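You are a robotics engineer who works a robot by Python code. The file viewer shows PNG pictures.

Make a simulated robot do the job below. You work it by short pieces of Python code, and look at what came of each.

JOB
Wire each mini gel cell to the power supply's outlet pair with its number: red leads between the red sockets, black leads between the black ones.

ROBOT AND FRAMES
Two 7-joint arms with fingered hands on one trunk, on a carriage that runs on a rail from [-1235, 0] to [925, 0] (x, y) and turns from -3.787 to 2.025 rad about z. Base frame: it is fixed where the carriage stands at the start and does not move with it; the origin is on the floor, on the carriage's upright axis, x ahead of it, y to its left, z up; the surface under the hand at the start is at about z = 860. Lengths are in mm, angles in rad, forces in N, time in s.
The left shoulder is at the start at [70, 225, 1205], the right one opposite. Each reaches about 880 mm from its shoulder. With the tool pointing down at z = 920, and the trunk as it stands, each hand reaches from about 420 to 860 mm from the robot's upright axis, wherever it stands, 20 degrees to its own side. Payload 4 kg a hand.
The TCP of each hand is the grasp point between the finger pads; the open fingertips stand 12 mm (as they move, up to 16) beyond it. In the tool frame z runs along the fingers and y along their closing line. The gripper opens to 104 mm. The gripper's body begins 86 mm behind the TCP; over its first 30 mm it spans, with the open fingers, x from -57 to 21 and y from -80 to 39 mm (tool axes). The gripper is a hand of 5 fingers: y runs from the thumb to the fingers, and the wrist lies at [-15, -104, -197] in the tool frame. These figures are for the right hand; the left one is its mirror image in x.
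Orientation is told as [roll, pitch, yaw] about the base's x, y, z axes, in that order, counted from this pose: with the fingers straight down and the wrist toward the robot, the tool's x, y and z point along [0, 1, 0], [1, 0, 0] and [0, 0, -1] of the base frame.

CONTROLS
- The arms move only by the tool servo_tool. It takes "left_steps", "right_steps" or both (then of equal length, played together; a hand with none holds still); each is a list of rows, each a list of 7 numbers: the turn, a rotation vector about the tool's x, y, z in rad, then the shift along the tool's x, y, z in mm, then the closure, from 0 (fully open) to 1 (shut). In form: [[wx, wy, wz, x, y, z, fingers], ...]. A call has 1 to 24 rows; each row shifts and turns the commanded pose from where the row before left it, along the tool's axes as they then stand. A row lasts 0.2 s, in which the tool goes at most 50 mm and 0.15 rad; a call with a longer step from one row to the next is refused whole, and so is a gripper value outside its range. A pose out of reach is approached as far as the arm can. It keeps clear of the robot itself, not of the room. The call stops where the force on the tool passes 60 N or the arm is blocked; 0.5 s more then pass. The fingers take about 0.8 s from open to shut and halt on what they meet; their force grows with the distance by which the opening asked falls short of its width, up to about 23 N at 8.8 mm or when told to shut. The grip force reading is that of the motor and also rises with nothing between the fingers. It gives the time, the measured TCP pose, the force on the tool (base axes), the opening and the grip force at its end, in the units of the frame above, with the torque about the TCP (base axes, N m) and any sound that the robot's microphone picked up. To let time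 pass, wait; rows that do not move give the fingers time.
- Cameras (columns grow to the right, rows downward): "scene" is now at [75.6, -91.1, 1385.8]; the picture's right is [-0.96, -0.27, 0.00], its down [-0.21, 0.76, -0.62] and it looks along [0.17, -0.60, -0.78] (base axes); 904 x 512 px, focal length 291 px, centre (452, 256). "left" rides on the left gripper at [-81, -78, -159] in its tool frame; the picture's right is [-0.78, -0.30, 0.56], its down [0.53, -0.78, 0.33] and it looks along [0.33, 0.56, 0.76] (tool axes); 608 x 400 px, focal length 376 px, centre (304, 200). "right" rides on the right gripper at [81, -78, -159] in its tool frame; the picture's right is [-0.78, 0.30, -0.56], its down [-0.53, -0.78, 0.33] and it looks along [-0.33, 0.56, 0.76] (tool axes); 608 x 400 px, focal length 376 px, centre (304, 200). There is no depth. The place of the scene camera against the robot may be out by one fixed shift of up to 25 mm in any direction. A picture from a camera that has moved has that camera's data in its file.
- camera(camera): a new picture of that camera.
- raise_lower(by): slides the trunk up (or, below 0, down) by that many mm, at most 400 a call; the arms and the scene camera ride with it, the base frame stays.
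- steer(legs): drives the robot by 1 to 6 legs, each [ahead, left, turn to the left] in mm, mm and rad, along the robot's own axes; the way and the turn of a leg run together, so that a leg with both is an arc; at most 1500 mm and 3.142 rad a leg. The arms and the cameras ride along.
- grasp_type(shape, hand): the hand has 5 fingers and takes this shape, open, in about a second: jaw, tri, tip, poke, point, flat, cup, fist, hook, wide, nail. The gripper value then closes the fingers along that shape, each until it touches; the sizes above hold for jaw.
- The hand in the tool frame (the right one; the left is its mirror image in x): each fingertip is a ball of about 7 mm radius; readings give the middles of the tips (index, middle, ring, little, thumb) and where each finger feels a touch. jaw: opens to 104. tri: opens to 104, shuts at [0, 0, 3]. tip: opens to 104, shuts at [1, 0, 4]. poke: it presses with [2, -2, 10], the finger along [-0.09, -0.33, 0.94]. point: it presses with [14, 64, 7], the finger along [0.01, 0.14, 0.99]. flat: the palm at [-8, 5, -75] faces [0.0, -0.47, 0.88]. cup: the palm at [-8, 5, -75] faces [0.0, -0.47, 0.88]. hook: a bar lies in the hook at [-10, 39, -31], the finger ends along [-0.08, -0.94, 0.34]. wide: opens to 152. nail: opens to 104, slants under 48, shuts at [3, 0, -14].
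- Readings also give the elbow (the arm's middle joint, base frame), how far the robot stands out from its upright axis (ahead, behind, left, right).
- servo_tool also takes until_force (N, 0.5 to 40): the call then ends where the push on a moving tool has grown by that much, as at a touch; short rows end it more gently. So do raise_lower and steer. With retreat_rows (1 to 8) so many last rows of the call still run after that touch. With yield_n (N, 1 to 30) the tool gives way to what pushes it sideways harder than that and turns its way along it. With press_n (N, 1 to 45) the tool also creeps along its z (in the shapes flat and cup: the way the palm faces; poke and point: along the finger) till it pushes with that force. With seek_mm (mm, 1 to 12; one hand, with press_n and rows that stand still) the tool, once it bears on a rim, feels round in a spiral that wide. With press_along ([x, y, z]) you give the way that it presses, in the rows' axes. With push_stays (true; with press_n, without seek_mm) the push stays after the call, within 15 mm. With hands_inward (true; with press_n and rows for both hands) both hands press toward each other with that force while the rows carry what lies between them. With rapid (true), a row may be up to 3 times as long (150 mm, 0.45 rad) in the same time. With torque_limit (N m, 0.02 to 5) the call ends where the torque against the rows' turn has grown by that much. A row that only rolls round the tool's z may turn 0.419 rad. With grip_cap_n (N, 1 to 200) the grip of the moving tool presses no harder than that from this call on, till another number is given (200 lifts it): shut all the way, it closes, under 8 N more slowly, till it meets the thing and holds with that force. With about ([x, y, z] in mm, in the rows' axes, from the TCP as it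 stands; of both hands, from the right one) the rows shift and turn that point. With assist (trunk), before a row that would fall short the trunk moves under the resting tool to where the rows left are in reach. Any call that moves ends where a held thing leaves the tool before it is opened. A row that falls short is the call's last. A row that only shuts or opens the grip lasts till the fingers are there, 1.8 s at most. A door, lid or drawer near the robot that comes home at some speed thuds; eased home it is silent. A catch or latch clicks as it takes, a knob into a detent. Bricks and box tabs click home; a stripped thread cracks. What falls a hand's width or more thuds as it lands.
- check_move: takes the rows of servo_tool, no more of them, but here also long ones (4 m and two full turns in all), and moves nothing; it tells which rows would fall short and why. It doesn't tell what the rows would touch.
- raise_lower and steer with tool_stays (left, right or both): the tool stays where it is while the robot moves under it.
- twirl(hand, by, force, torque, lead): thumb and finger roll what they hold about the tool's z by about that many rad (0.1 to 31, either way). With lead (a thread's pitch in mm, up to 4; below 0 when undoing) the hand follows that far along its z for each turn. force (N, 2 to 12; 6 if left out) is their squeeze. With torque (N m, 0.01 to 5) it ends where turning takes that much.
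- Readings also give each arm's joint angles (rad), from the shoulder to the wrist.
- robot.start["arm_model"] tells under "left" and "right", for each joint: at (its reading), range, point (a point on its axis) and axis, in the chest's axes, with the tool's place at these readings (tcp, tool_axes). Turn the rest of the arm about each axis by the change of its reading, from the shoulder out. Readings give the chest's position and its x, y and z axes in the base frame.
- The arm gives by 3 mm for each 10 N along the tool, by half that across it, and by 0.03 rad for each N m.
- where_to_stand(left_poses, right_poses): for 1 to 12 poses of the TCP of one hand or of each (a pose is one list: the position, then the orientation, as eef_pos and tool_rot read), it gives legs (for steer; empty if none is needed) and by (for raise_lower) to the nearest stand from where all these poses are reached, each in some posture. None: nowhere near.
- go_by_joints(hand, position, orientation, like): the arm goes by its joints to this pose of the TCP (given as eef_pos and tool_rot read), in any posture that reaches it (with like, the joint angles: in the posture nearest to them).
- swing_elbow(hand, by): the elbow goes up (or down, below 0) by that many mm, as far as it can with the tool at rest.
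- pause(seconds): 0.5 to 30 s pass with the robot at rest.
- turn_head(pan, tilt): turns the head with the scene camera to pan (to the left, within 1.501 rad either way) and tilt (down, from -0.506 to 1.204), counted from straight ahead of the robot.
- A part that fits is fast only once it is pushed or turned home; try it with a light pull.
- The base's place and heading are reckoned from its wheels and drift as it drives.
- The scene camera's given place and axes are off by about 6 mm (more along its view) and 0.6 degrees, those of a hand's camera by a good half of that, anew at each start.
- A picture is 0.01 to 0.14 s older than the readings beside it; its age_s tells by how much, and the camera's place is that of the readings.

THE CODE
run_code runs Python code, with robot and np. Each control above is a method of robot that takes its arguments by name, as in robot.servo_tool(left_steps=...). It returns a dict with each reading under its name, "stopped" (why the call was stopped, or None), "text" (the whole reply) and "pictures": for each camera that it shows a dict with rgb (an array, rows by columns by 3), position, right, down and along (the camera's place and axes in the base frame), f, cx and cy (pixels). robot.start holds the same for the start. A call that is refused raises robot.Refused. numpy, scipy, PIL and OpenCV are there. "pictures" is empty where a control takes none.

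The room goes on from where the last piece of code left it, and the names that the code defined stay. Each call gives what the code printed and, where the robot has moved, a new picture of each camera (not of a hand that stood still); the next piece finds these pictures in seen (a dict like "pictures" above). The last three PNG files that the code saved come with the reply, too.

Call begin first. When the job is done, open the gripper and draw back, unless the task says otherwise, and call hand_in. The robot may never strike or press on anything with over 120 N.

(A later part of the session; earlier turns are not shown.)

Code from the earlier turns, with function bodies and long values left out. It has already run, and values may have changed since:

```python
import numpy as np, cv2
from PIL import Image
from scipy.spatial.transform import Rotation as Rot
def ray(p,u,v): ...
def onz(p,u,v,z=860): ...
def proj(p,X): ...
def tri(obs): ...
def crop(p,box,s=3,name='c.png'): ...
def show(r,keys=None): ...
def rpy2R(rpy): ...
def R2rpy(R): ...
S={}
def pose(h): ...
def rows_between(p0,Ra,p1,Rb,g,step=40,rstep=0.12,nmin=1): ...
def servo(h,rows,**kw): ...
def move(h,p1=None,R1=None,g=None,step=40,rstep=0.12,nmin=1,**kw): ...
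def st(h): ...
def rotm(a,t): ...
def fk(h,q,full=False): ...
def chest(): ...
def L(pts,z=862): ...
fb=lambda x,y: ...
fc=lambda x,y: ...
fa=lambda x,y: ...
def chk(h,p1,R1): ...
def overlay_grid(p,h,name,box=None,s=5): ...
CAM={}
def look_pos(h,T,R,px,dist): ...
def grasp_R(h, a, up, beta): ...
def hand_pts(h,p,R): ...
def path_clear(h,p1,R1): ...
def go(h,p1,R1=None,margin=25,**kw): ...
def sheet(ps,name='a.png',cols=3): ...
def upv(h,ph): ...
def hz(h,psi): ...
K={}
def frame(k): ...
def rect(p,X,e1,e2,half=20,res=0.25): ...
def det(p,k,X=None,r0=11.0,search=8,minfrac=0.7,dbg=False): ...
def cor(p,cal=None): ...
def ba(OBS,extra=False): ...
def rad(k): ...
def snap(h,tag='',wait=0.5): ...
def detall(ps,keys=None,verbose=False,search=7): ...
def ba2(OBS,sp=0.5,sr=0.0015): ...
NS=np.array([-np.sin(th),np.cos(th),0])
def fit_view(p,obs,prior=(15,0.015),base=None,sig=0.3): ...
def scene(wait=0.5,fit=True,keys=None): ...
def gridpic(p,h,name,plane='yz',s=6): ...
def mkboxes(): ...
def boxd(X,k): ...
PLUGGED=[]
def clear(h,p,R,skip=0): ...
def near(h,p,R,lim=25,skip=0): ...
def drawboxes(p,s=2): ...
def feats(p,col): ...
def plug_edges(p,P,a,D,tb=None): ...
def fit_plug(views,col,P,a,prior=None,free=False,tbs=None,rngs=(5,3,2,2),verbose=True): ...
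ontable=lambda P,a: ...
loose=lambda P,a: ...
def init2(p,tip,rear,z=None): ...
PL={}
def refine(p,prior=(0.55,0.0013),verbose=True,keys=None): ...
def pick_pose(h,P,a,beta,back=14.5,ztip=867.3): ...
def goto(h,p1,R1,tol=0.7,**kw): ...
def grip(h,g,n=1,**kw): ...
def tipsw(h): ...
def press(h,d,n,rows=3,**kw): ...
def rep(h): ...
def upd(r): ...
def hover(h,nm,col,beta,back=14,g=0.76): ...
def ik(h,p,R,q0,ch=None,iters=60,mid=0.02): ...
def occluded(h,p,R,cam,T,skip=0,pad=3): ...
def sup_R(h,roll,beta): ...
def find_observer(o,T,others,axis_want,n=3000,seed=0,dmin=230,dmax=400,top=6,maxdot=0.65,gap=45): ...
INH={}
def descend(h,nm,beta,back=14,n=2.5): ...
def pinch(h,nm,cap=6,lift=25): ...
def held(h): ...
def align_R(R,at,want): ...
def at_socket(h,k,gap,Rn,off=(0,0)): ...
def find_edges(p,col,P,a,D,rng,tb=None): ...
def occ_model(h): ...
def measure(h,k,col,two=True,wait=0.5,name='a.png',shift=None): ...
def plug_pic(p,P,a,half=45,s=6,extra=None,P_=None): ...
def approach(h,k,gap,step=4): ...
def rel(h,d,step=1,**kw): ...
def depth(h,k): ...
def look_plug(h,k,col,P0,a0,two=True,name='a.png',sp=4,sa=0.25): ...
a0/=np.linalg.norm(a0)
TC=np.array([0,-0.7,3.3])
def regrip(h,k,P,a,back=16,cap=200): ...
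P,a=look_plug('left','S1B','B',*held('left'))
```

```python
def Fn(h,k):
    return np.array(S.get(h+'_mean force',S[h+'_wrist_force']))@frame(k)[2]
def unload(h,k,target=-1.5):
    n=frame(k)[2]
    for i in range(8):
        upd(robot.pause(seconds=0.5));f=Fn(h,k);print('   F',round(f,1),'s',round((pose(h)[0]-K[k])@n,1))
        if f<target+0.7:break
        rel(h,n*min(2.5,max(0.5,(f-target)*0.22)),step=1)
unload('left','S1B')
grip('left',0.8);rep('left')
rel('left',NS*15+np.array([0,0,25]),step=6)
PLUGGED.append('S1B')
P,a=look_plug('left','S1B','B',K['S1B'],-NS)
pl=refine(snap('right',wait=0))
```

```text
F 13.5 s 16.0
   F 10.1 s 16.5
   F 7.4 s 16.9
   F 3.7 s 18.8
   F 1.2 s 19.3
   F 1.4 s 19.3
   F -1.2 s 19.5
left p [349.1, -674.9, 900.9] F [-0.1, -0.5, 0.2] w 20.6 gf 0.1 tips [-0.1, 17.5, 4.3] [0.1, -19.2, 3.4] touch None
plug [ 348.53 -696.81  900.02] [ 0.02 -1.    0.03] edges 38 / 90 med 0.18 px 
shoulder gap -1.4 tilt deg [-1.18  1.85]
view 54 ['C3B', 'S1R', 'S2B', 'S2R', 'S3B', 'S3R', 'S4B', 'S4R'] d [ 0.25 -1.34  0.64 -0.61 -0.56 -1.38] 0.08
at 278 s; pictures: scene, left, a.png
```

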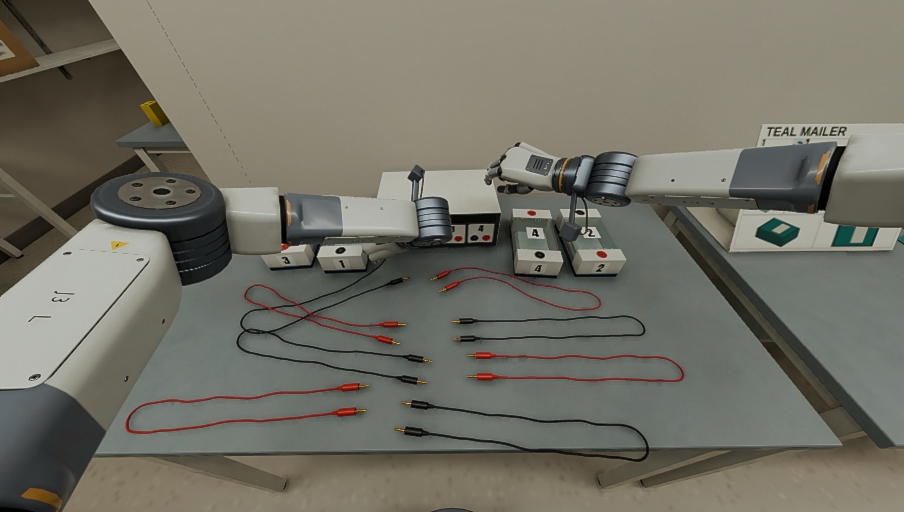

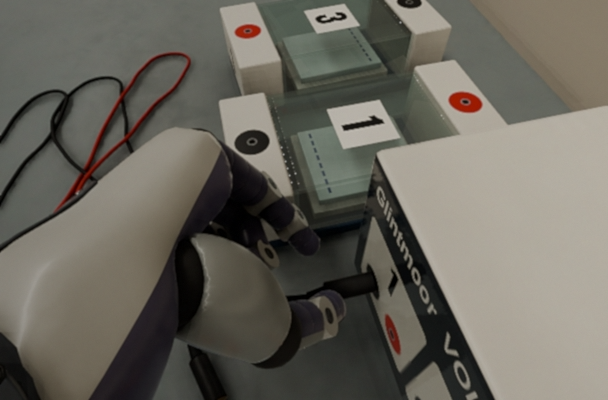

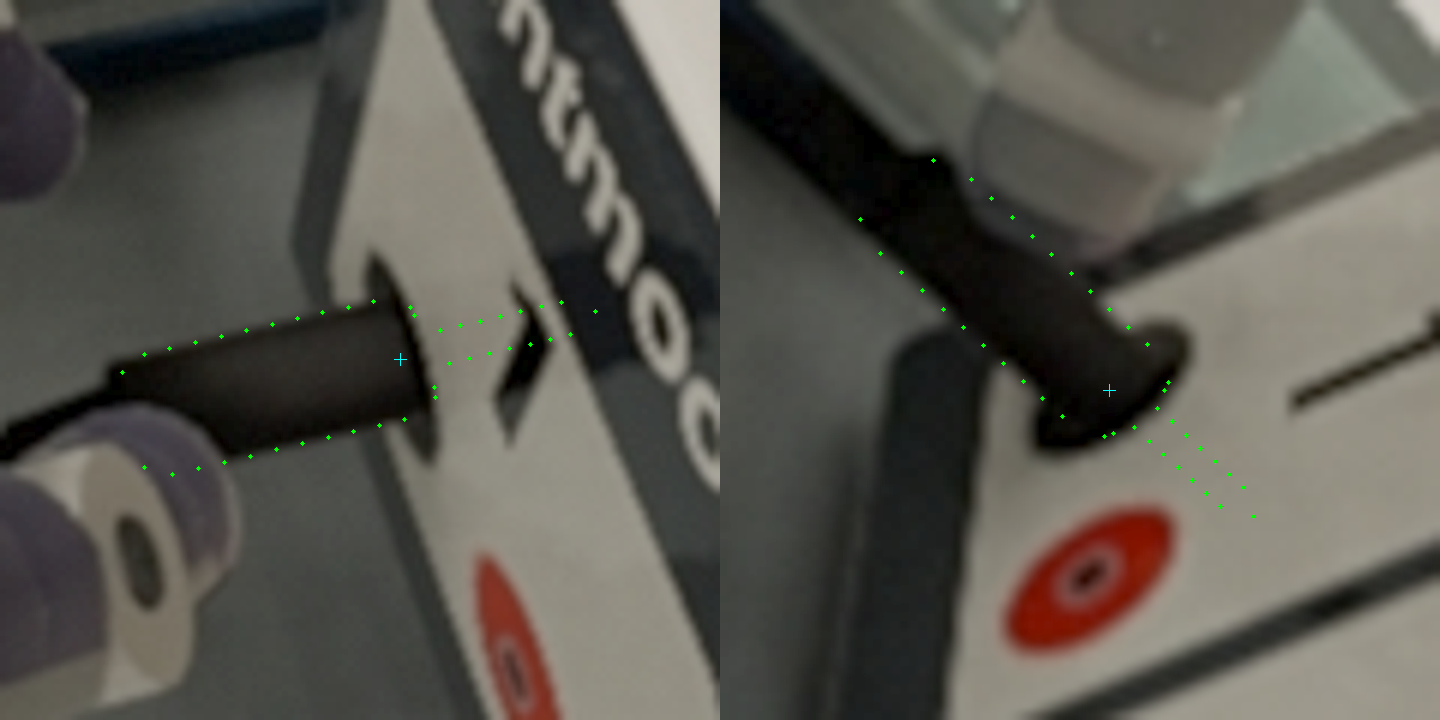

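```python
def cell_R(h,psi,beta): return grasp_R(h,[0,0,-1],hz(h,psi),np.radians(beta))
go('left',[350,-600,990],sup_R('left',0,40),margin=3)
p1,R1=pick_pose('left',*PL['b'],42)
go('left',p1+[20,0,90],R1,margin=10);st('left')
k='C1B'
for psi in (0,20,40,60,80):
    R=cell_R('left',psi,42);p=K[k]+[0,0,15]+hz('left',psi)*2
    q,err,mar,pts=ik('left',p,R,S['left_joint angles'])
    print(psi,near('left',p,R,lim=60,skip=2),q,round(mar,2),pts[3],chk('left',p+[0,0,25],R)[:60])
```

```text
left [349.7, -592.3, 960.0] [-0.728, -0.002, -1.196] F [0.6, 0.2, -0.6] w 20.7 gf 0.0 q [1.705, 0.949, -2.105, 2.011, -2.74, 0.66, -0.731] elb [689.6, -285.6, 1229.8]
0 {'c1': (13, 2), 'supply': (5, 6)} [ 1.81  0.34 -2.35  1.57 -2.26  1.4  -1.95] 0.22 [ 523.15 -393.04 1273.4 ] every row is in reach
left fingertips at the last pose, as n
20 {'c1': (13, 2), 'supply': (27, 5)} [ 1.83  0.52 -2.34  1.77 -2.56  1.23 -2.07] 0.23 [ 579.51 -370.34 1272.61] every row is in reach
left fingertips at the last pose, as n
40 {'c1': (13, 2), 'supply': (42, 13)} [ 1.77  0.75 -2.26  1.88 -2.82  0.97 -2.3 ] 0.04 [ 644.68 -331.07 1249.11] every row is in reach
left fingertips at the last pose, as n
60 {'c1': (13, 2), 'supply': (53, 13)} [ 1.61  0.98 -2.02  1.88 -2.85  0.6  -2.73] 0.01 [ 696.88 -279.5  1207.44] every row is in reach
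left fingertips at the last pose, as n
80 {'c1': (13, 2), 'c3': (59, 7)} [ 1.8   1.   -2.28  1.78 -2.81  0.11 -2.89] 0.05 [ 701.95 -270.22 1240.56] every row is in reach
left fingertips at the last pose, as n
at 282 s; pictures: scene, left
```

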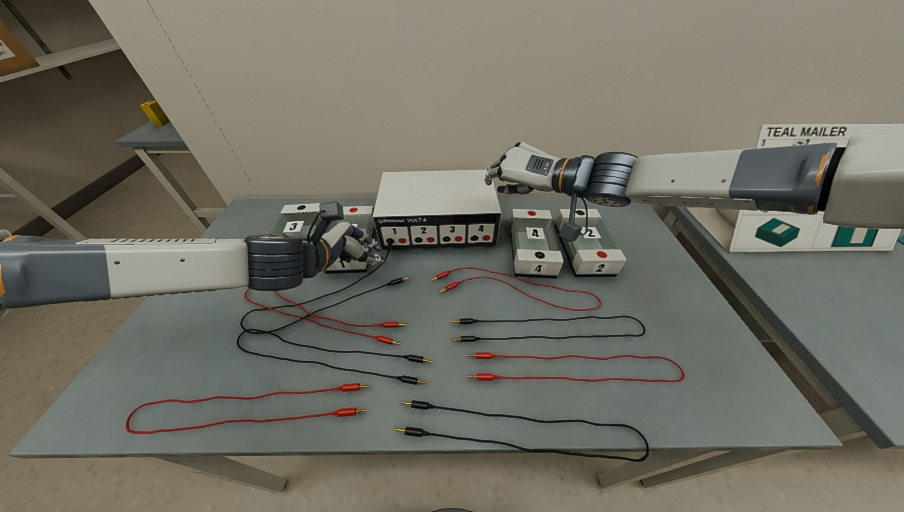

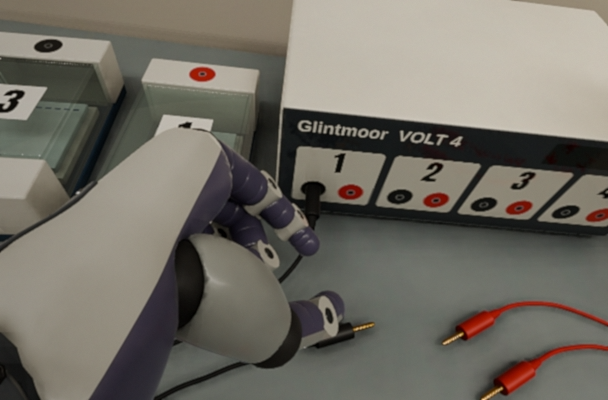

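```python
Rc1=cell_R('left',40,42);pw=K[k]+[0,0,38]
vown=Rc1@CAM['left'][0];vown[2]=0;vown/=np.linalg.norm(vown);print(vown)
obs=find_observer('right',K[k]+[0,0,8],[(pw,Rc1),pose('left'),(pw+[-50,30,40],cell_R('left',20,42))],vown,n=6000,dmax=440)
for o in obs:print(round(o[0]),o[1],R2rpy(o[2]),o[3],o[4],o[5],round(o[6],2),chk('right',o[1],o[2])[:50],path_clear('right',o[1],o[2]))
```

```text
[-0.43  0.9   0.  ]
[6000 3983 1086  228  228    0]
386 [ 425.38 -649.98 1125.9 ] [ 0.15 -0.08 -1.14] [ 0.04 -0.27 -0.96] [175.18 325.46] [ 1.77 -0.21 -1.56  0.87 -1.77  1.01 -2.36] 0.19 every row is in reach
right fingertips at the last (58, 'other', 0, np.float64(0.71))
393 [ 314.03 -699.36 1044.64] [-0.25 -0.56  0.19] [ 0.84 -0.1  -0.54] [151.33 200.88] [ 1.66 -0.07 -2.39  0.5  -2.6  -1.08 -1.93] 0.18 every row is in reach
right fingertips at the last (53, 'supply', 1, np.float64(0.96))
400 [ 261.29 -612.81  961.51] [ 1.02  1.13 -2.22] [ 0.89 -0.   -0.46] [169.27 316.48] [ 1.1   0.46 -1.24  1.56 -1.9   0.91 -0.69] 0.86 every row is in reach
right fingertips at the last (28, 'supply', 4, np.float64(0.75))
406 [ 260.33 -581.75  933.85] [ 1.02  0.47 -1.64] [ 0.83 -0.2  -0.52] [ 92.36 189.44] [ 1.18  0.53 -1.47  1.62 -1.97  0.61 -1.39] 0.9 every row is in reach
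right fingertips at the last (42, 'supply', 17, np.float64(0.67))
410 [ 316.79 -701.9  1097.92] [-0.74 -0.32  0.15] [ 0.75 -0.27 -0.61] [63.01 95.76] [ 1.98  0.11 -2.3   1.22 -2.41 -0.28 -2.51] 0.27 every row is in reach
right fingertips at the last (66, 'supply', 1, np.float64(0.0))
415 [ 280.11 -712.07 1041.18] [-0.57 -0.5   0.04] [ 0.86 -0.24 -0.46] [95.76 89.28] [ 1.79  0.23 -2.21  1.17 -2.41 -0.37 -2.5 ] 0.36 every row is in reach
right fingertips at the last (50, 'supply', 1, np.float64(1.0))
at 282 s; pictures: scene
```

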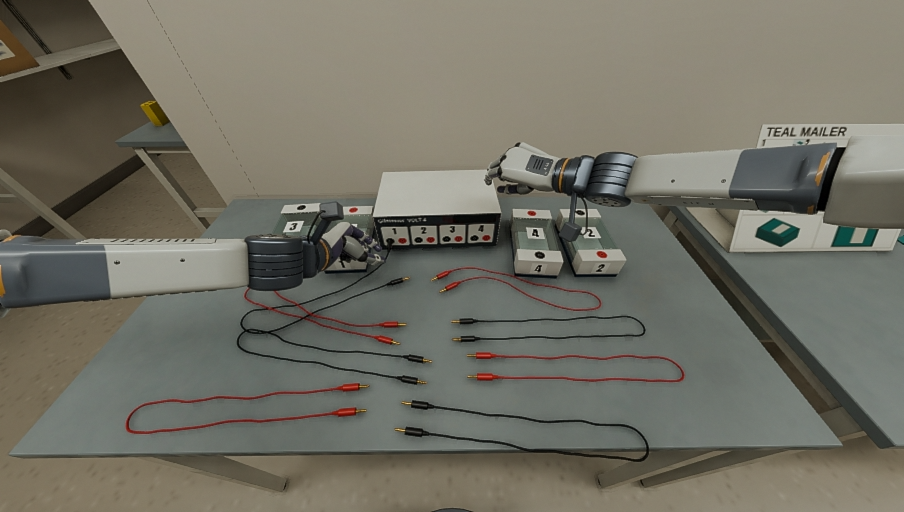

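```python
o=obs[5];OBSP=(o[1]+[-10,0,8],o[2]);go('right',*OBSP);st('right')
pl=hover('left','b','B',42,back=15)
Image.fromarray(plug_pic(pl,*PL['b'],extra=tipsw('left'),half=70,s=5)).save('a.png')
descend('left','b',42,back=15)
pinch('left','b',lift=30)
```

```text
right [269.4, -710.6, 1050.1] [-0.571, -0.499, 0.032] F [-0.4, -0.3, -0.4] w 16.8 gf 0.0 q [1.82, 0.243, -2.246, 1.189, -2.363, -0.391, -2.519] elb [-93.6, -394.6, 1282.2]
clear {'c1': (14, 14), 'table': (12, 7)}
view 55 ['C1B', 'S1R', 'S2B', 'S2R', 'S3B', 'S3R', 'S4B'] d [-0.29 -0.31 -0.66  0.23  0.54 -0.26] 0.06
plug [ 311.58 -598.35  865.68] [-0.93 -0.36 -0.  ] edges 37 / 43 med 0.35 px 
left p [328.1, -591.2, 872.4] F [0.2, -0.2, 2.3] w 24.1 gf 0.0 tips [0.2, 18.9, 3.8] [-0.9, -19.8, 2.9] touch [None, None, None, None, [4.9, -22.6, 11.9]]
want [ 327.66 -592.24  872.45]
left p [328.1, -591.7, 872.3] F [0.4, 1.1, 2.7] w 1.3 gf 6.2 tips [-2.4, 8.5, 5.3] [-1.8, -12.2, 3.8] touch [[-1.0, 3.7, 6.0], None, None, None, [0.4, -8.0, 5.6]]
in hand [-8.7  -2.15 16.89] [-0.74  0.    0.68]
left p [326.8, -591.8, 900.6] F [-0.1, 0.1, 0.3] w 0.0 gf 2.9 tips [-1.0, 7.8, 4.8] [0.8, -11.9, 4.0] touch [[0.1, 4.0, 5.3], None, None, None, [1.0, -7.1, 5.3]]
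at 296 s; pictures: scene, right, left, a.png
```

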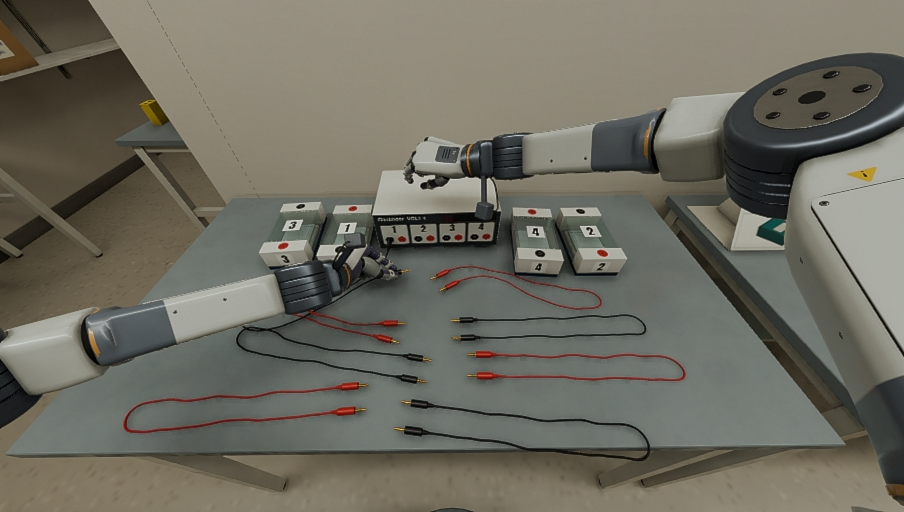

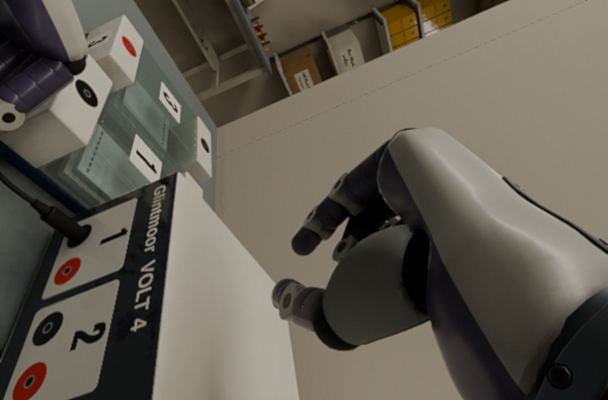

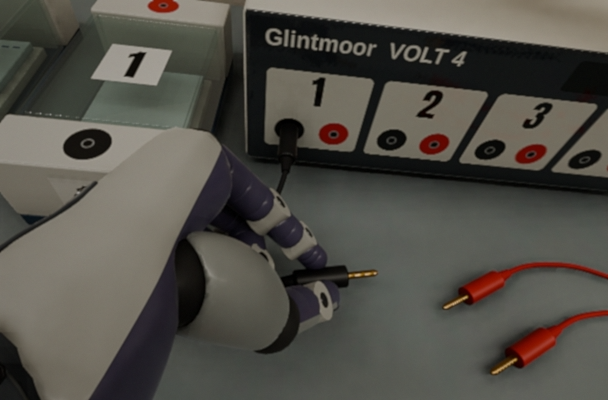

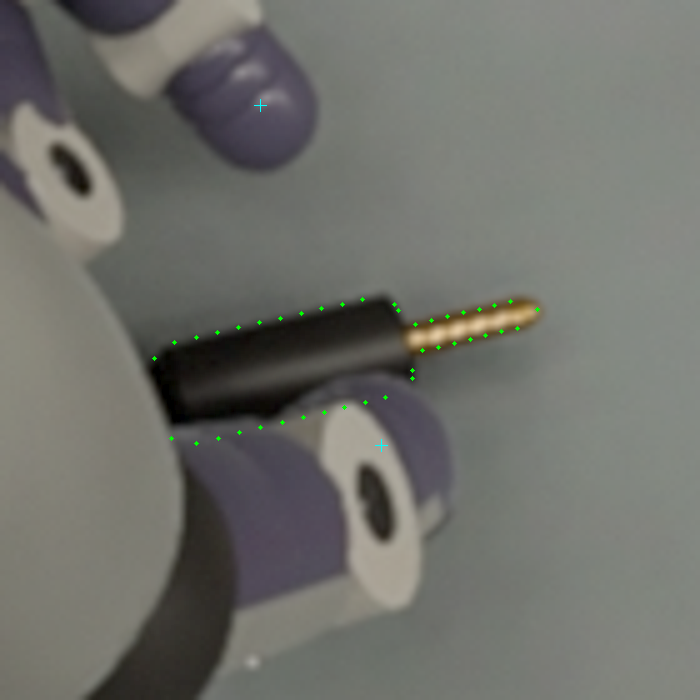

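```python
k='C1B'
rel('left',[0,0,70],step=14)
p1,R1=at_socket('left',k,35,cell_R('left',40,42))
pm=np.array([p1[0]-15,-590,p1[2]+10]);print(path_clear('left',pm,R1))
r=go('left',pm,R1,margin=12,step=15,rstep=0.08);rep('left')
if r and not r['stopped']:
    r=go('left',p1,R1,margin=10,step=12);rep('left')
    p1,R1=at_socket('left',k,14,R1);go('left',p1,R1,margin=10,step=8)
    measure('left',k,'B');st('left')
```

```text
(63, 'c1', 17, np.float64(0.0))
left p [430.8, -589.1, 1000.3] F [0.5, -0.1, 0.8] w 0.0 gf 2.9 tips [-1.0, 7.8, 4.8] [0.8, -11.9, 4.0] touch [[0.2, 3.5, 5.8], None, None, None, [1.3, -6.7, 5.4]]
left p [446.0, -638.1, 991.8] F [0.2, -0.2, -0.7] w 0.0 gf 2.7 tips [-1.0, 7.8, 4.8] [0.8, -11.9, 4.0] touch [[0.1, 4.4, 5.6], None, None, None, [1.3, -7.0, 5.1]]
plug [ 455.1  -643.37  949.41] [ 0.05  0.09 -1.  ] edges 56 / 90 med 0.1 px 
in hand [-8.66 -3.33 18.51] [-0.75 -0.1   0.66] | tip off [3.32 0.25] gap 11.7 tilt deg [2.72 4.89]
left [447.0, -640.9, 968.3] [0.829, -0.001, -2.269] F [0.4, -1.1, 0.1] w 0.0 gf 3.1 q [1.613, 0.859, -1.92, 1.915, -2.737, 1.056, -2.585] elb [670.8, -312.2, 1212.4]
at 305 s; pictures: scene, left, a.png
```

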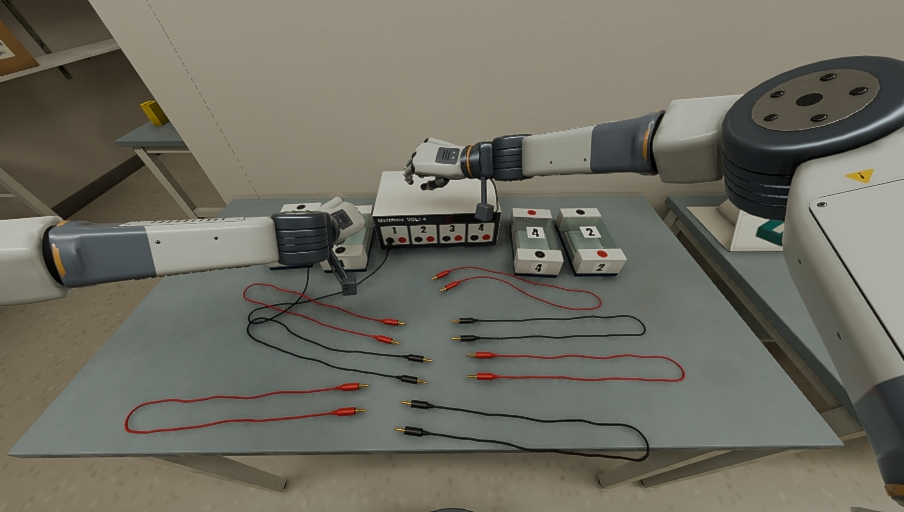

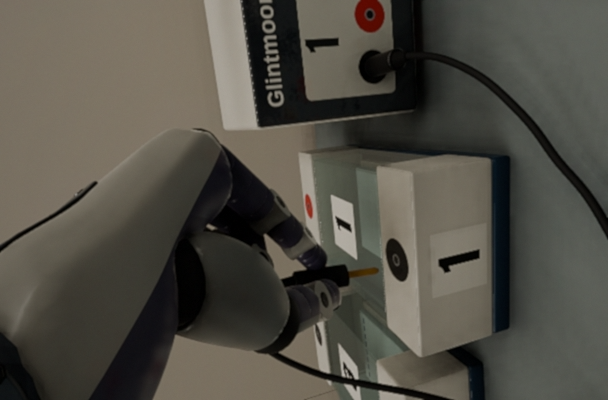

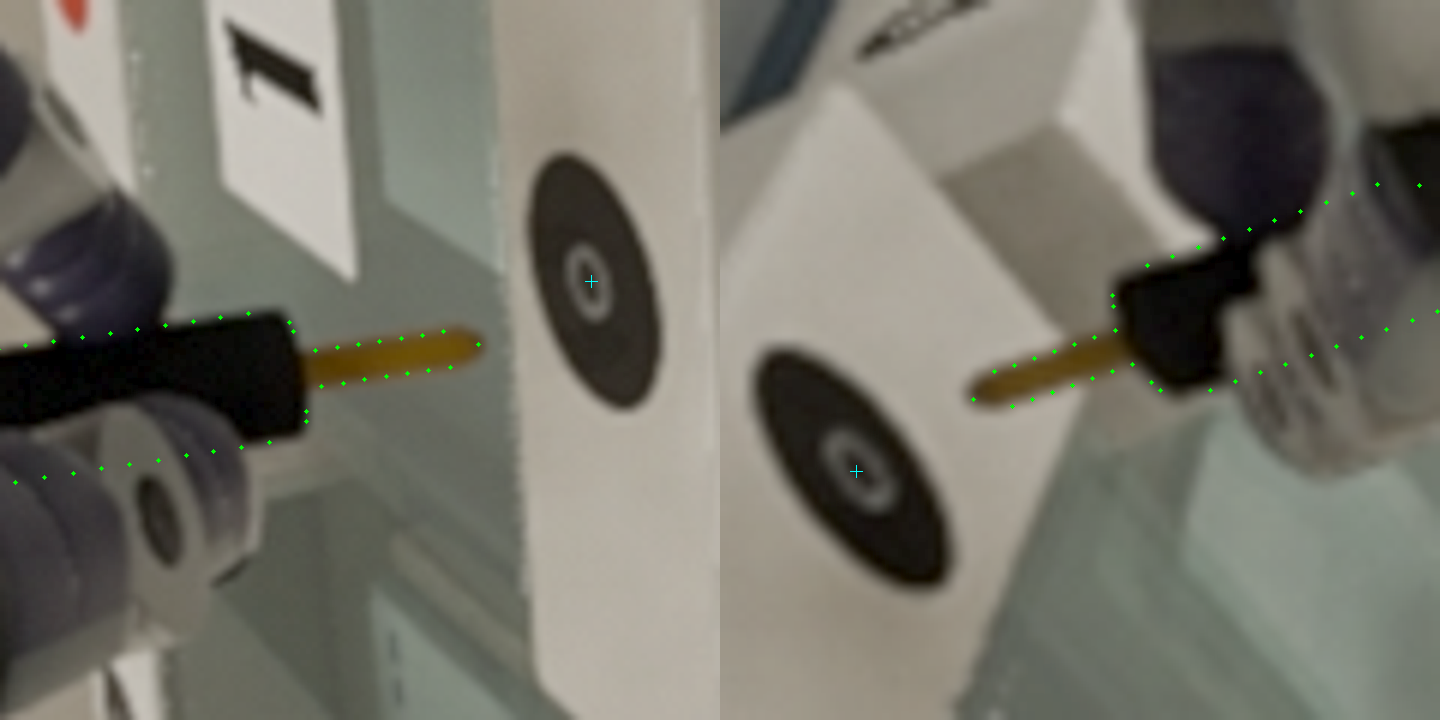

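```python
def tipoff(h,k):
    P,a=held(h);e1,e2,n=frame(k);tip=P+a*18-K[k];return np.array([tip@e1,tip@e2]),tip@n,np.degrees(np.arccos(-a@n))
def align(h,k,col,gap=3,tol=0.8,tries=3,two=True):
    for i in range(tries):
        off,g,tilt=tipoff(h,k);e1,e2,n=frame(k)
        if tilt>2.0: approach(h,k,gap)
        else: rel(h,-e1*off[0]-e2*off[1]-n*(g-gap),step=3)
        measure(h,k,col,two=two)
        off,g,tilt=tipoff(h,k)
        if np.linalg.norm(off)<tol and tilt<3.5:return True
    return np.linalg.norm(off)<1.5*tol
def feed(h,k,to=8):
    off,g,tilt=tipoff(h,k);e1,e2,n=frame(k)
    rel(h,-e1*off[0]-e2*off[1]-n*max(0,g-1.5),step=1.5)
    r=rel(h,-n*(to+min(g,1.5)),step=0.8,until_force=2.2);rep(h);depth(h,k)
    return r
if align('left',k,'B'):
    feed('left',k)
    P,a=look_plug('left',k,'B',*held('left'),name='b.png')
```

```text
plug [ 451.8  -641.38  943.23] [ 0.02  0.09 -1.  ] edges 46 / 90 med 0.15 px 
in hand [-8.15 -4.26 17.1 ] [-0.76 -0.17  0.63] | tip off [-0.38  2.4 ] gap 5.5 tilt deg [1.42 5.38]
plug [ 450.94 -641.6   943.27] [-0.05  0.04 -1.  ] edges 51 / 90 med 0.11 px 
in hand [-9.19 -1.83 17.97] [-0.78 -0.09  0.62] | tip off [-2.51  1.24] gap 5.5 tilt deg [-2.61  2.39]
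plug [ 450.43 -642.22  944.  ] [-0.    0.06 -1.  ] edges 49 / 90 med 0.11 px 
in hand [-7.92 -2.57 16.82] [-0.78 -0.11  0.62] | tip off [-2.24  0.88] gap 6.2 tilt deg [-0.14  3.25]
at 311 s; pictures: scene, left, a.png
```

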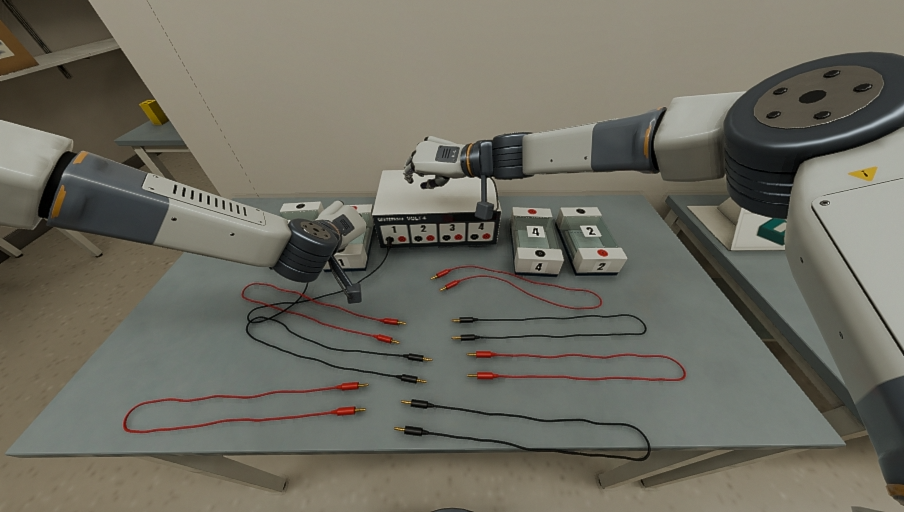

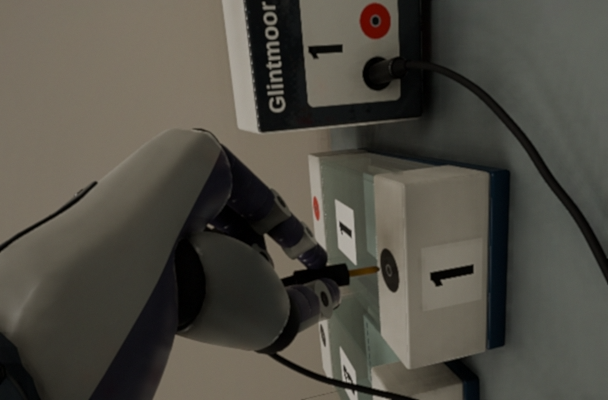

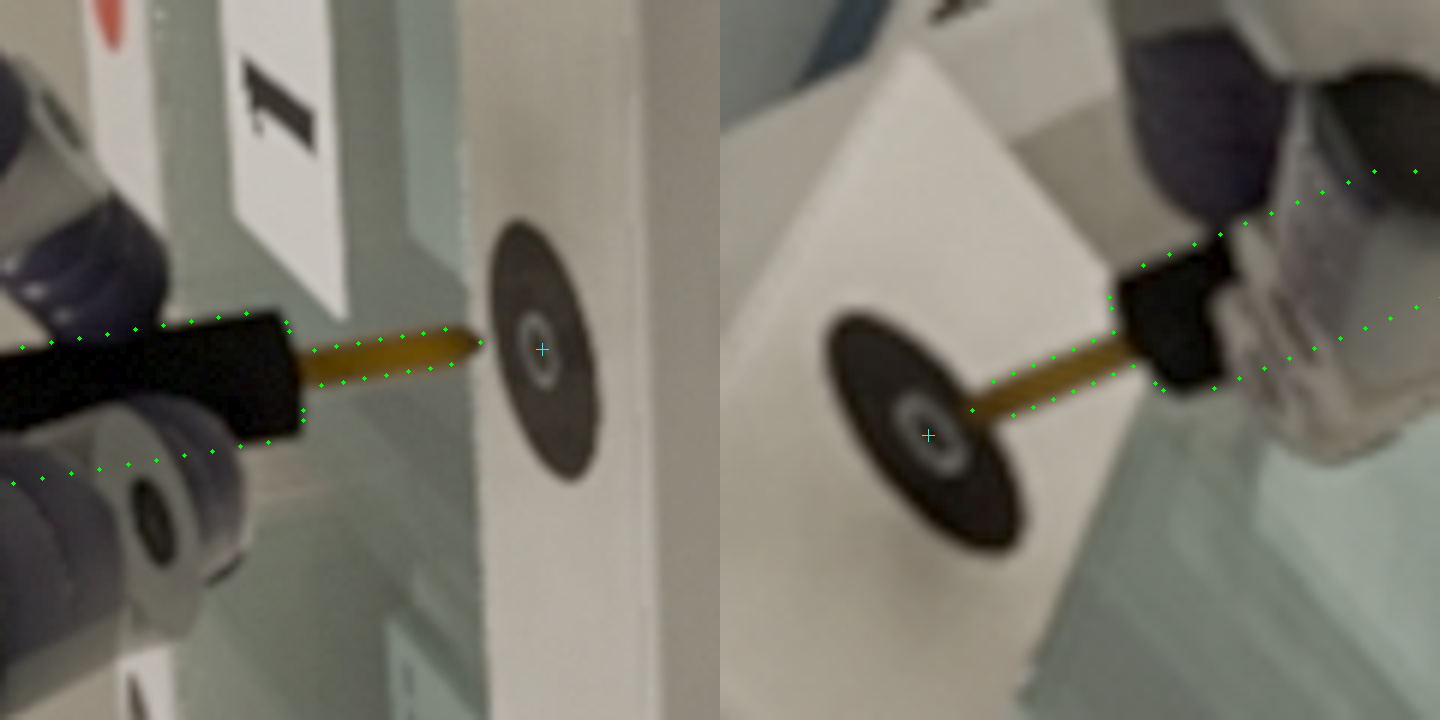

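```python
st('left')
def align(h,k,col,gap=3,tol=0.8,tries=4,two=True):
    for i in range(tries):
        off,g,tilt=tipoff(h,k);e1,e2,n=frame(k)
        if tilt>4.5 and i<2: approach(h,k,max(gap,5))
        else: rel(h,-e1*off[0]-e2*off[1]-n*(g-gap),step=2)
        measure(h,k,col,two=two)
        off,g,tilt=tipoff(h,k)
        if np.linalg.norm(off)<tol and tilt<6 and g<5:return True
    return np.linalg.norm(off)<1.5*tol and tilt<6
if align('left',k,'B'):
    feed('left',k)
    P,a=look_plug('left',k,'B',*held('left'),name='b.png')
st('left')
```

```text
left [443.7, -638.4, 961.1] [0.863, -0.073, -2.26] F [-0.5, -0.6, 0.3] w 0.3 gf 3.0 q [2.028, 0.592, -2.555, 1.948, -2.855, 0.958, -1.969] elb [605.8, -339.7, 1316.2]
plug [ 452.06 -643.27  940.38] [ 0.    0.05 -1.  ] edges 42 / 90 med 0.11 px 
in hand [-8.64 -2.45 18.96] [-0.77 -0.12  0.62] | tip off [-0.5  -0.21] gap 2.6 tilt deg [0.22 3.11]
left p [449.5, -640.0, 952.8] F [-0.7, -0.1, 0.3] w 1.9 gf 2.7 tips [-1.3, 7.8, 4.5] [-0.2, -11.5, 2.8] touch [[-0.7, 3.8, 6.3], None, None, None, [0.0, -5.9, 5.2]]
  by pose: tip off [ 4.85 -1.36] depth 3.9 Fn 0.3
plug [ 454.46 -643.17  934.6 ] [-0.1   0.07 -0.99] edges 32 / 90 med 0.11 px 
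shoulder gap 14.8 tilt deg [-5.65  4.  ]
left [449.5, -639.9, 952.8] [0.867, -0.06, -2.249] F [-0.7, 0.1, 0.0] w 2.0 gf 2.8 q [1.951, 0.646, -2.477, 1.925, -2.864, 0.977, -2.053] elb [619.3, -337.8, 1295.0]
at 316 s; pictures: scene, left, a.png, b.png
```

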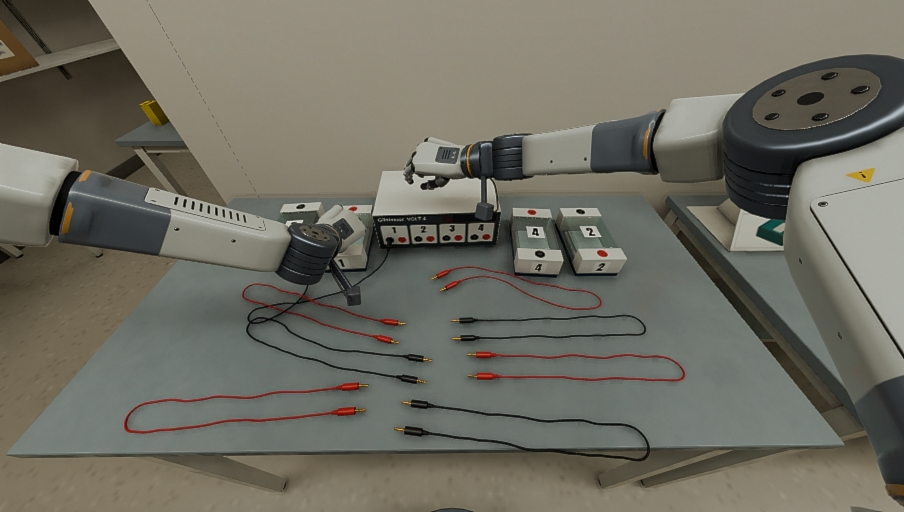

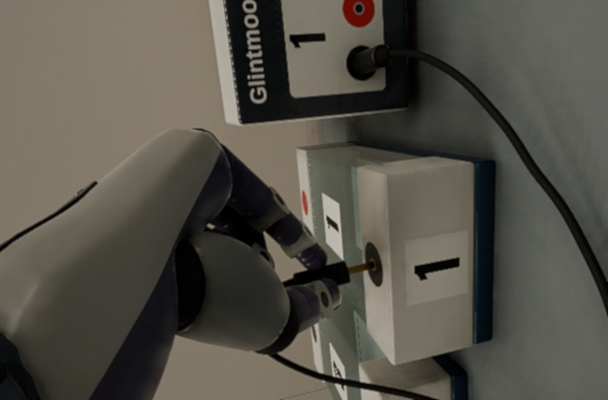

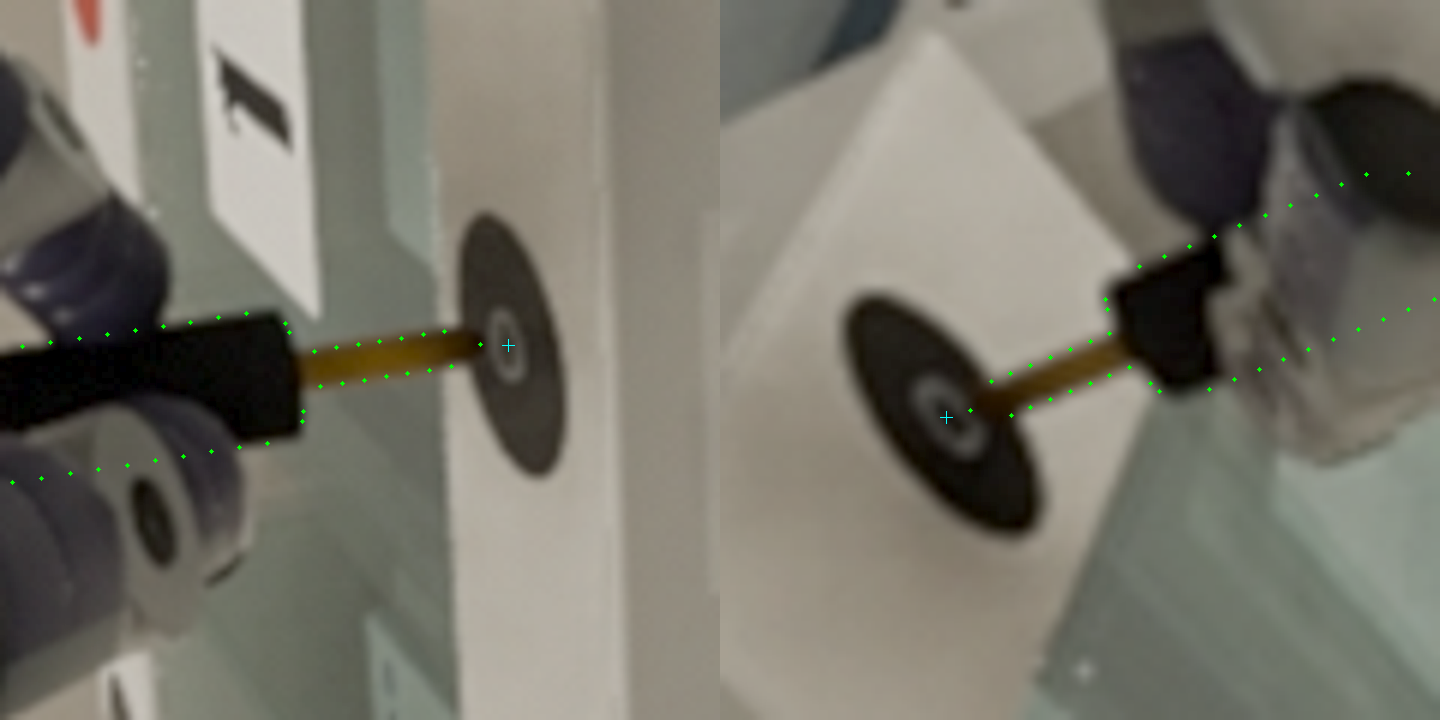

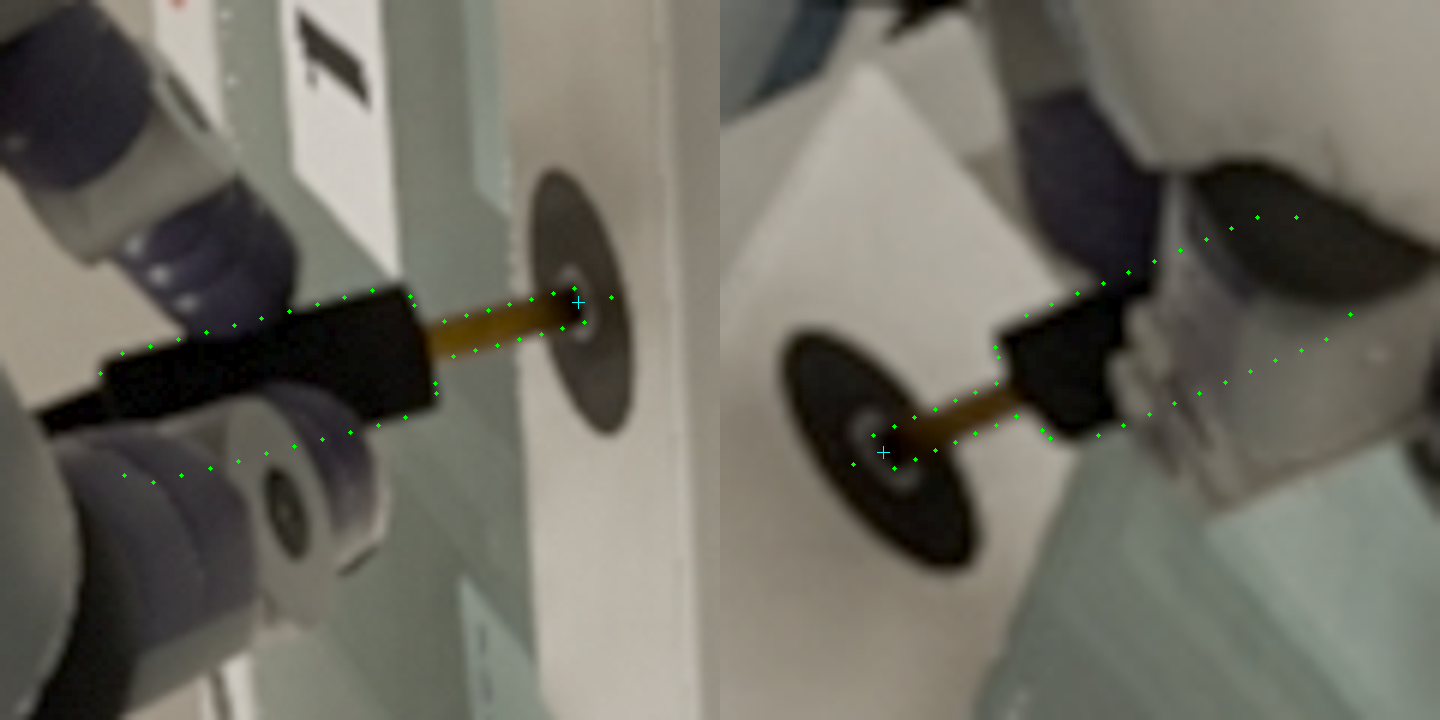

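```python
def manifold(h,p,R,q0,ch=None,n=14,d=0.1):
    out=[]
    for sgn in (-1,1):
        q=np.array(q0,float);last=None;seq=[]
        for i in range(n):
            q,err,mar,pts=ik(h,p,R,q,ch,mid=0)
            if err>0.004:break
            seq.append((round(pts[3,2]),q.copy(),mar))
            P_,Rr,pp,axs=fk(h,q,True);J=np.vstack([np.cross(axs,P_-pp).T/300,axs.T]);v=np.linalg.svd(J)[2][-1]
            v*= (sgn*np.sign(v[0]) if last is None else np.sign(v@last));last=v;q=q+d*v*2
        out=seq[::-1] if sgn<0 else out+seq[1:]
    return out
p,R=pose('left')
for dpsi in (0,-8,-15,-25):
    R2=Rot.from_rotvec([0,0,-np.radians(dpsi)]).as_matrix()@R
    print(dpsi,near('left',p-[0,0,15],R2,skip=2))
    for z,q,m in manifold('left',p-[3,0,8],R2,S['left_joint angles']):print('   ',z,q,round(m,2))
```

```text
0 {'c1': (17, 2)}
-8 {'c1': (17, 2)}
    1214 [ 1.64  0.74 -2.06  1.88 -2.84  1.21 -2.3 ] 0.03
    1239 [ 1.73  0.7  -2.19  1.88 -2.81  1.19 -2.21] 0.05
    1264 [ 1.82  0.64 -2.32  1.88 -2.78  1.15 -2.11] 0.08
    1289 [ 1.91  0.57 -2.44  1.88 -2.76  1.12 -2.01] 0.1
    1311 [ 1.97  0.49 -2.56  1.88 -2.74  1.08 -1.9 ] 0.01
    1311 [ 1.97  0.49 -2.56  1.88 -2.74  1.08 -1.9 ] 0.01
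    1311 [ 1.97  0.49 -2.56  1.88 -2.74  1.08 -1.9 ] 0.01
    1311 [ 1.97  0.49 -2.56  1.88 -2.74  1.08 -1.9 ] 0.01
    1311 [ 1.97  0.49 -2.56  1.88 -2.74  1.08 -1.9 ] 0.01
    1311 [ 1.97  0.49 -2.56  1.88 -2.74  1.08 -1.9 ] 0.01
    1311 [ 1.97  0.49 -2.56  1.88 -2.74  1.08 -1.9 ] 0.01
    1311 [ 1.97  0.49 -2.56  1.88 -2.74  1.08 -1.9 ] 0.01
    1311 [ 1.97  0.49 -2.56  1.88 -2.74  1.08 -1.9 ] 0.01
    1311 [ 1.97  0.49 -2.56  1.88 -2.74  1.08 -1.9 ] 0.01
    1311 [ 1.97  0.49 -2.56  1.88 -2.74  1.08 -1.9 ] 0.01
    1311 [ 1.97  0.49 -2.56  1.88 -2.74  1.08 -1.9 ] 0.01
    1311 [ 1.97  0.49 -2.56  1.88 -2.74  1.08 -1.9 ] 0.01
-15 {'c1': (17, 2)}
    1167 [ 1.44  0.73 -1.8   1.84 -2.85  1.38 -2.41] 0.01
    1167 [ 1.44  0.73 -1.8   1.84 -2.85  1.38 -2.41] 0.01
    1167 [ 1.44  0.73 -1.8   1.84 -2.85  1.38 -2.41] 0.01
    1167 [ 1.44  0.73 -1.8   1.84 -2.85  1.38 -2.41] 0.01
    1167 [ 1.44  0.73 -1.8   1.84 -2.85  1.38 -2.41] 0.01
    1167 [ 1.44  0.73 -1.8   1.84 -2.85  1.38 -2.41] 0.01
    1167 [ 1.44  0.73 -1.8   1.84 -2.85  1.38 -2.41] 0.01
    1168 [ 1.44  0.73 -1.8   1.84 -2.85  1.38 -2.41] 0.01
    1168 [ 1.44  0.73 -1.8   1.84 -2.85  1.38 -2.41] 0.01
    1186 [ 1.52  0.72 -1.9   1.84 -2.82  1.36 -2.35] 0.04
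    1211 [ 1.62  0.68 -2.03  1.84 -2.78  1.33 -2.26] 0.08
    1236 [ 1.71  0.64 -2.16  1.84 -2.74  1.3  -2.17] 0.13
    1261 [ 1.8   0.58 -2.29  1.84 -2.69  1.26 -2.08] 0.17
    1286 [ 1.89  0.52 -2.41  1.84 -2.65  1.21 -1.98] 0.15
    1309 [ 1.96  0.43 -2.53  1.84 -2.61  1.16 -1.88] 0.04
    1314 [ 1.97  0.42 -2.56  1.84 -2.61  1.15 -1.86] 0.01
    1314 [ 1.97  0.42 -2.56  1.84 -2.61  1.15 -1.86] 0.01
    1314 [ 1.97  0.42 -2.56  1.84 -2.61  1.15 -1.86] 0.01
    1314 [ 1.97  0.42 -2.56  1.84 -2.61  1.15 -1.86] 0.01
    1314 [ 1.97  0.42 -2.56  1.84 -2.61  1.15 -1.86] 0.01
    1314 [ 1.97  0.42 -2.56  1.84 -2.61  1.15 -1.86] 0.01
    1314 [ 1.97  0.42 -2.56  1.84 -2.61  1.15 -1.86] 0.01
    1314 [ 1.97  0.42 -2.56  1.84 -2.61  1.15 -1.86] 0.01
    1314 [ 1.97  0.42 -2.56  1.84 -2.61  1.15 -1.86] 0.01
    1314 [ 1.97  0.42 -2.56  1.84 -2.61  1.15 -1.86] 0.01
    1314 [ 1.97  0.42 -2.56  1.84 -2.61  1.15 -1.86] 0.01
    1314 [ 1.97  0.42 -2.56  1.84 -2.61  1.15 -1.86] 0.01
-25 {'c1': (17, 2)}
    1143 [ 1.35  0.65 -1.67  1.76 -2.85  1.56 -2.41] 0.01
    1143 [ 1.35  0.65 -1.67  1.76 -2.85  1.56 -2.41] 0.01
    1143 [ 1.35  0.65 -1.67  1.76 -2.85  1.56 -2.41] 0.01
    1143 [ 1.35  0.65 -1.67  1.76 -2.85  1.56 -2.41] 0.01
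    1143 [ 1.35  0.65 -1.67  1.76 -2.85  1.56 -2.41] 0.01
    1143 [ 1.35  0.65 -1.67  1.76 -2.85  1.56 -2.41] 0.01
    1143 [ 1.35  0.65 -1.67  1.76 -2.85  1.56 -2.41] 0.01
    1143 [ 1.35  0.65 -1.67  1.76 -2.85  1.56 -2.41] 0.01
    1154 [ 1.39  0.65 -1.73  1.76 -2.82  1.55 -2.37] 0.04
    1179 [ 1.49  0.63 -1.86  1.76 -2.76  1.52 -2.29] 0.1
    1205 [ 1.59  0.6  -1.99  1.76 -2.69  1.49 -2.2 ] 0.17
    1230 [ 1.69  0.56 -2.12  1.76 -2.63  1.44 -2.12] 0.23
    1256 [ 1.77  0.51 -2.25  1.76 -2.57  1.39 -2.04] 0.29
    1280 [ 1.85  0.44 -2.37  1.76 -2.51  1.33 -1.95] 0.2
    1303 [ 1.92  0.37 -2.49  1.76 -2.45  1.27 -1.86] 0.08
    1316 [ 1.96  0.31 -2.56  1.76 -2.41  1.23 -1.81] 0.01
    1316 [ 1.96  0.32 -2.56  1.76 -2.41  1.23 -1.81] 0.01
    1316 [ 1.96  0.32 -2.56  1.76 -2.41  1.23 -1.81] 0.01
    1316 [ 1.96  0.32 -2.56  1.76 -2.41  1.23 -1.81] 0.01
    1316 [ 1.96  0.32 -2.56  1.76 -2.41  1.23 -1.81] 0.01
    1316 [ 1.96  0.32 -2.56  1.76 -2.41  1.23 -1.81] 0.01
    1316 [ 1.96  0.32 -2.56  1.76 -2.41  1.23 -1.81] 0.01
    1316 [ 1.96  0.32 -2.56  1.76 -2.41  1.23 -1.81] 0.01
    1316 [ 1.96  0.32 -2.56  1.76 -2.41  1.23 -1.81] 0.01
    1316 [ 1.96  0.32 -2.56  1.76 -2.41  1.23 -1.81] 0.01
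    1316 [ 1.96  0.32 -2.56  1.76 -2.41  1.23 -1.81] 0.01
    1316 [ 1.96  0.32 -2.56  1.76 -2.41  1.23 -1.81] 0.01
at 316 s; pictures: none, as the robot has not moved
```

```python
p,R=pose('left');Pt,at=INH['left'];tipt=Pt+at*18
ax=R.T@np.array([0,0,1.]);n=12
rows=[list(ax*np.radians(20)/n)+list(ax*(2.0/4 if i<4 else 0))+[1.0] for i in range(n)]
r=servo('left',[[float(x) for x in row] for row in rows],about=[float(x) for x in tipt]);rep('left');st('left');depth('left',k)
P,a=look_plug('left',k,'B',*held('left'))
```

```text
STOP stopped in row 10 (left hand): the held thing left the tool; the commanded pose is now the measured one
left p [449.6, -639.3, 953.3] F [0.8, 0.2, -0.4] w 0.0 gf 4.3 tips [-1.9, 3.7, 4.4] [-0.3, -7.5, 2.2] touch None
left [449.6, -639.3, 953.3] [0.861, -0.061, -2.009] F [0.8, 0.2, -0.4] w 0.0 gf 4.3 q [1.789, 0.632, -2.239, 1.855, -2.709, 1.246, -2.14] elb [613.8, -356.5, 1255.9]
  by pose: tip off [5.32 1.41] depth 3.5 Fn -0.4
plug [ 455.21 -641.78  934.63] [-0.17 -0.02 -0.99] edges 3 / 90 med 0.27 px 
shoulder gap 14.8 tilt deg [-9.56 -0.93]
at 319 s; pictures: scene, left, a.png
```

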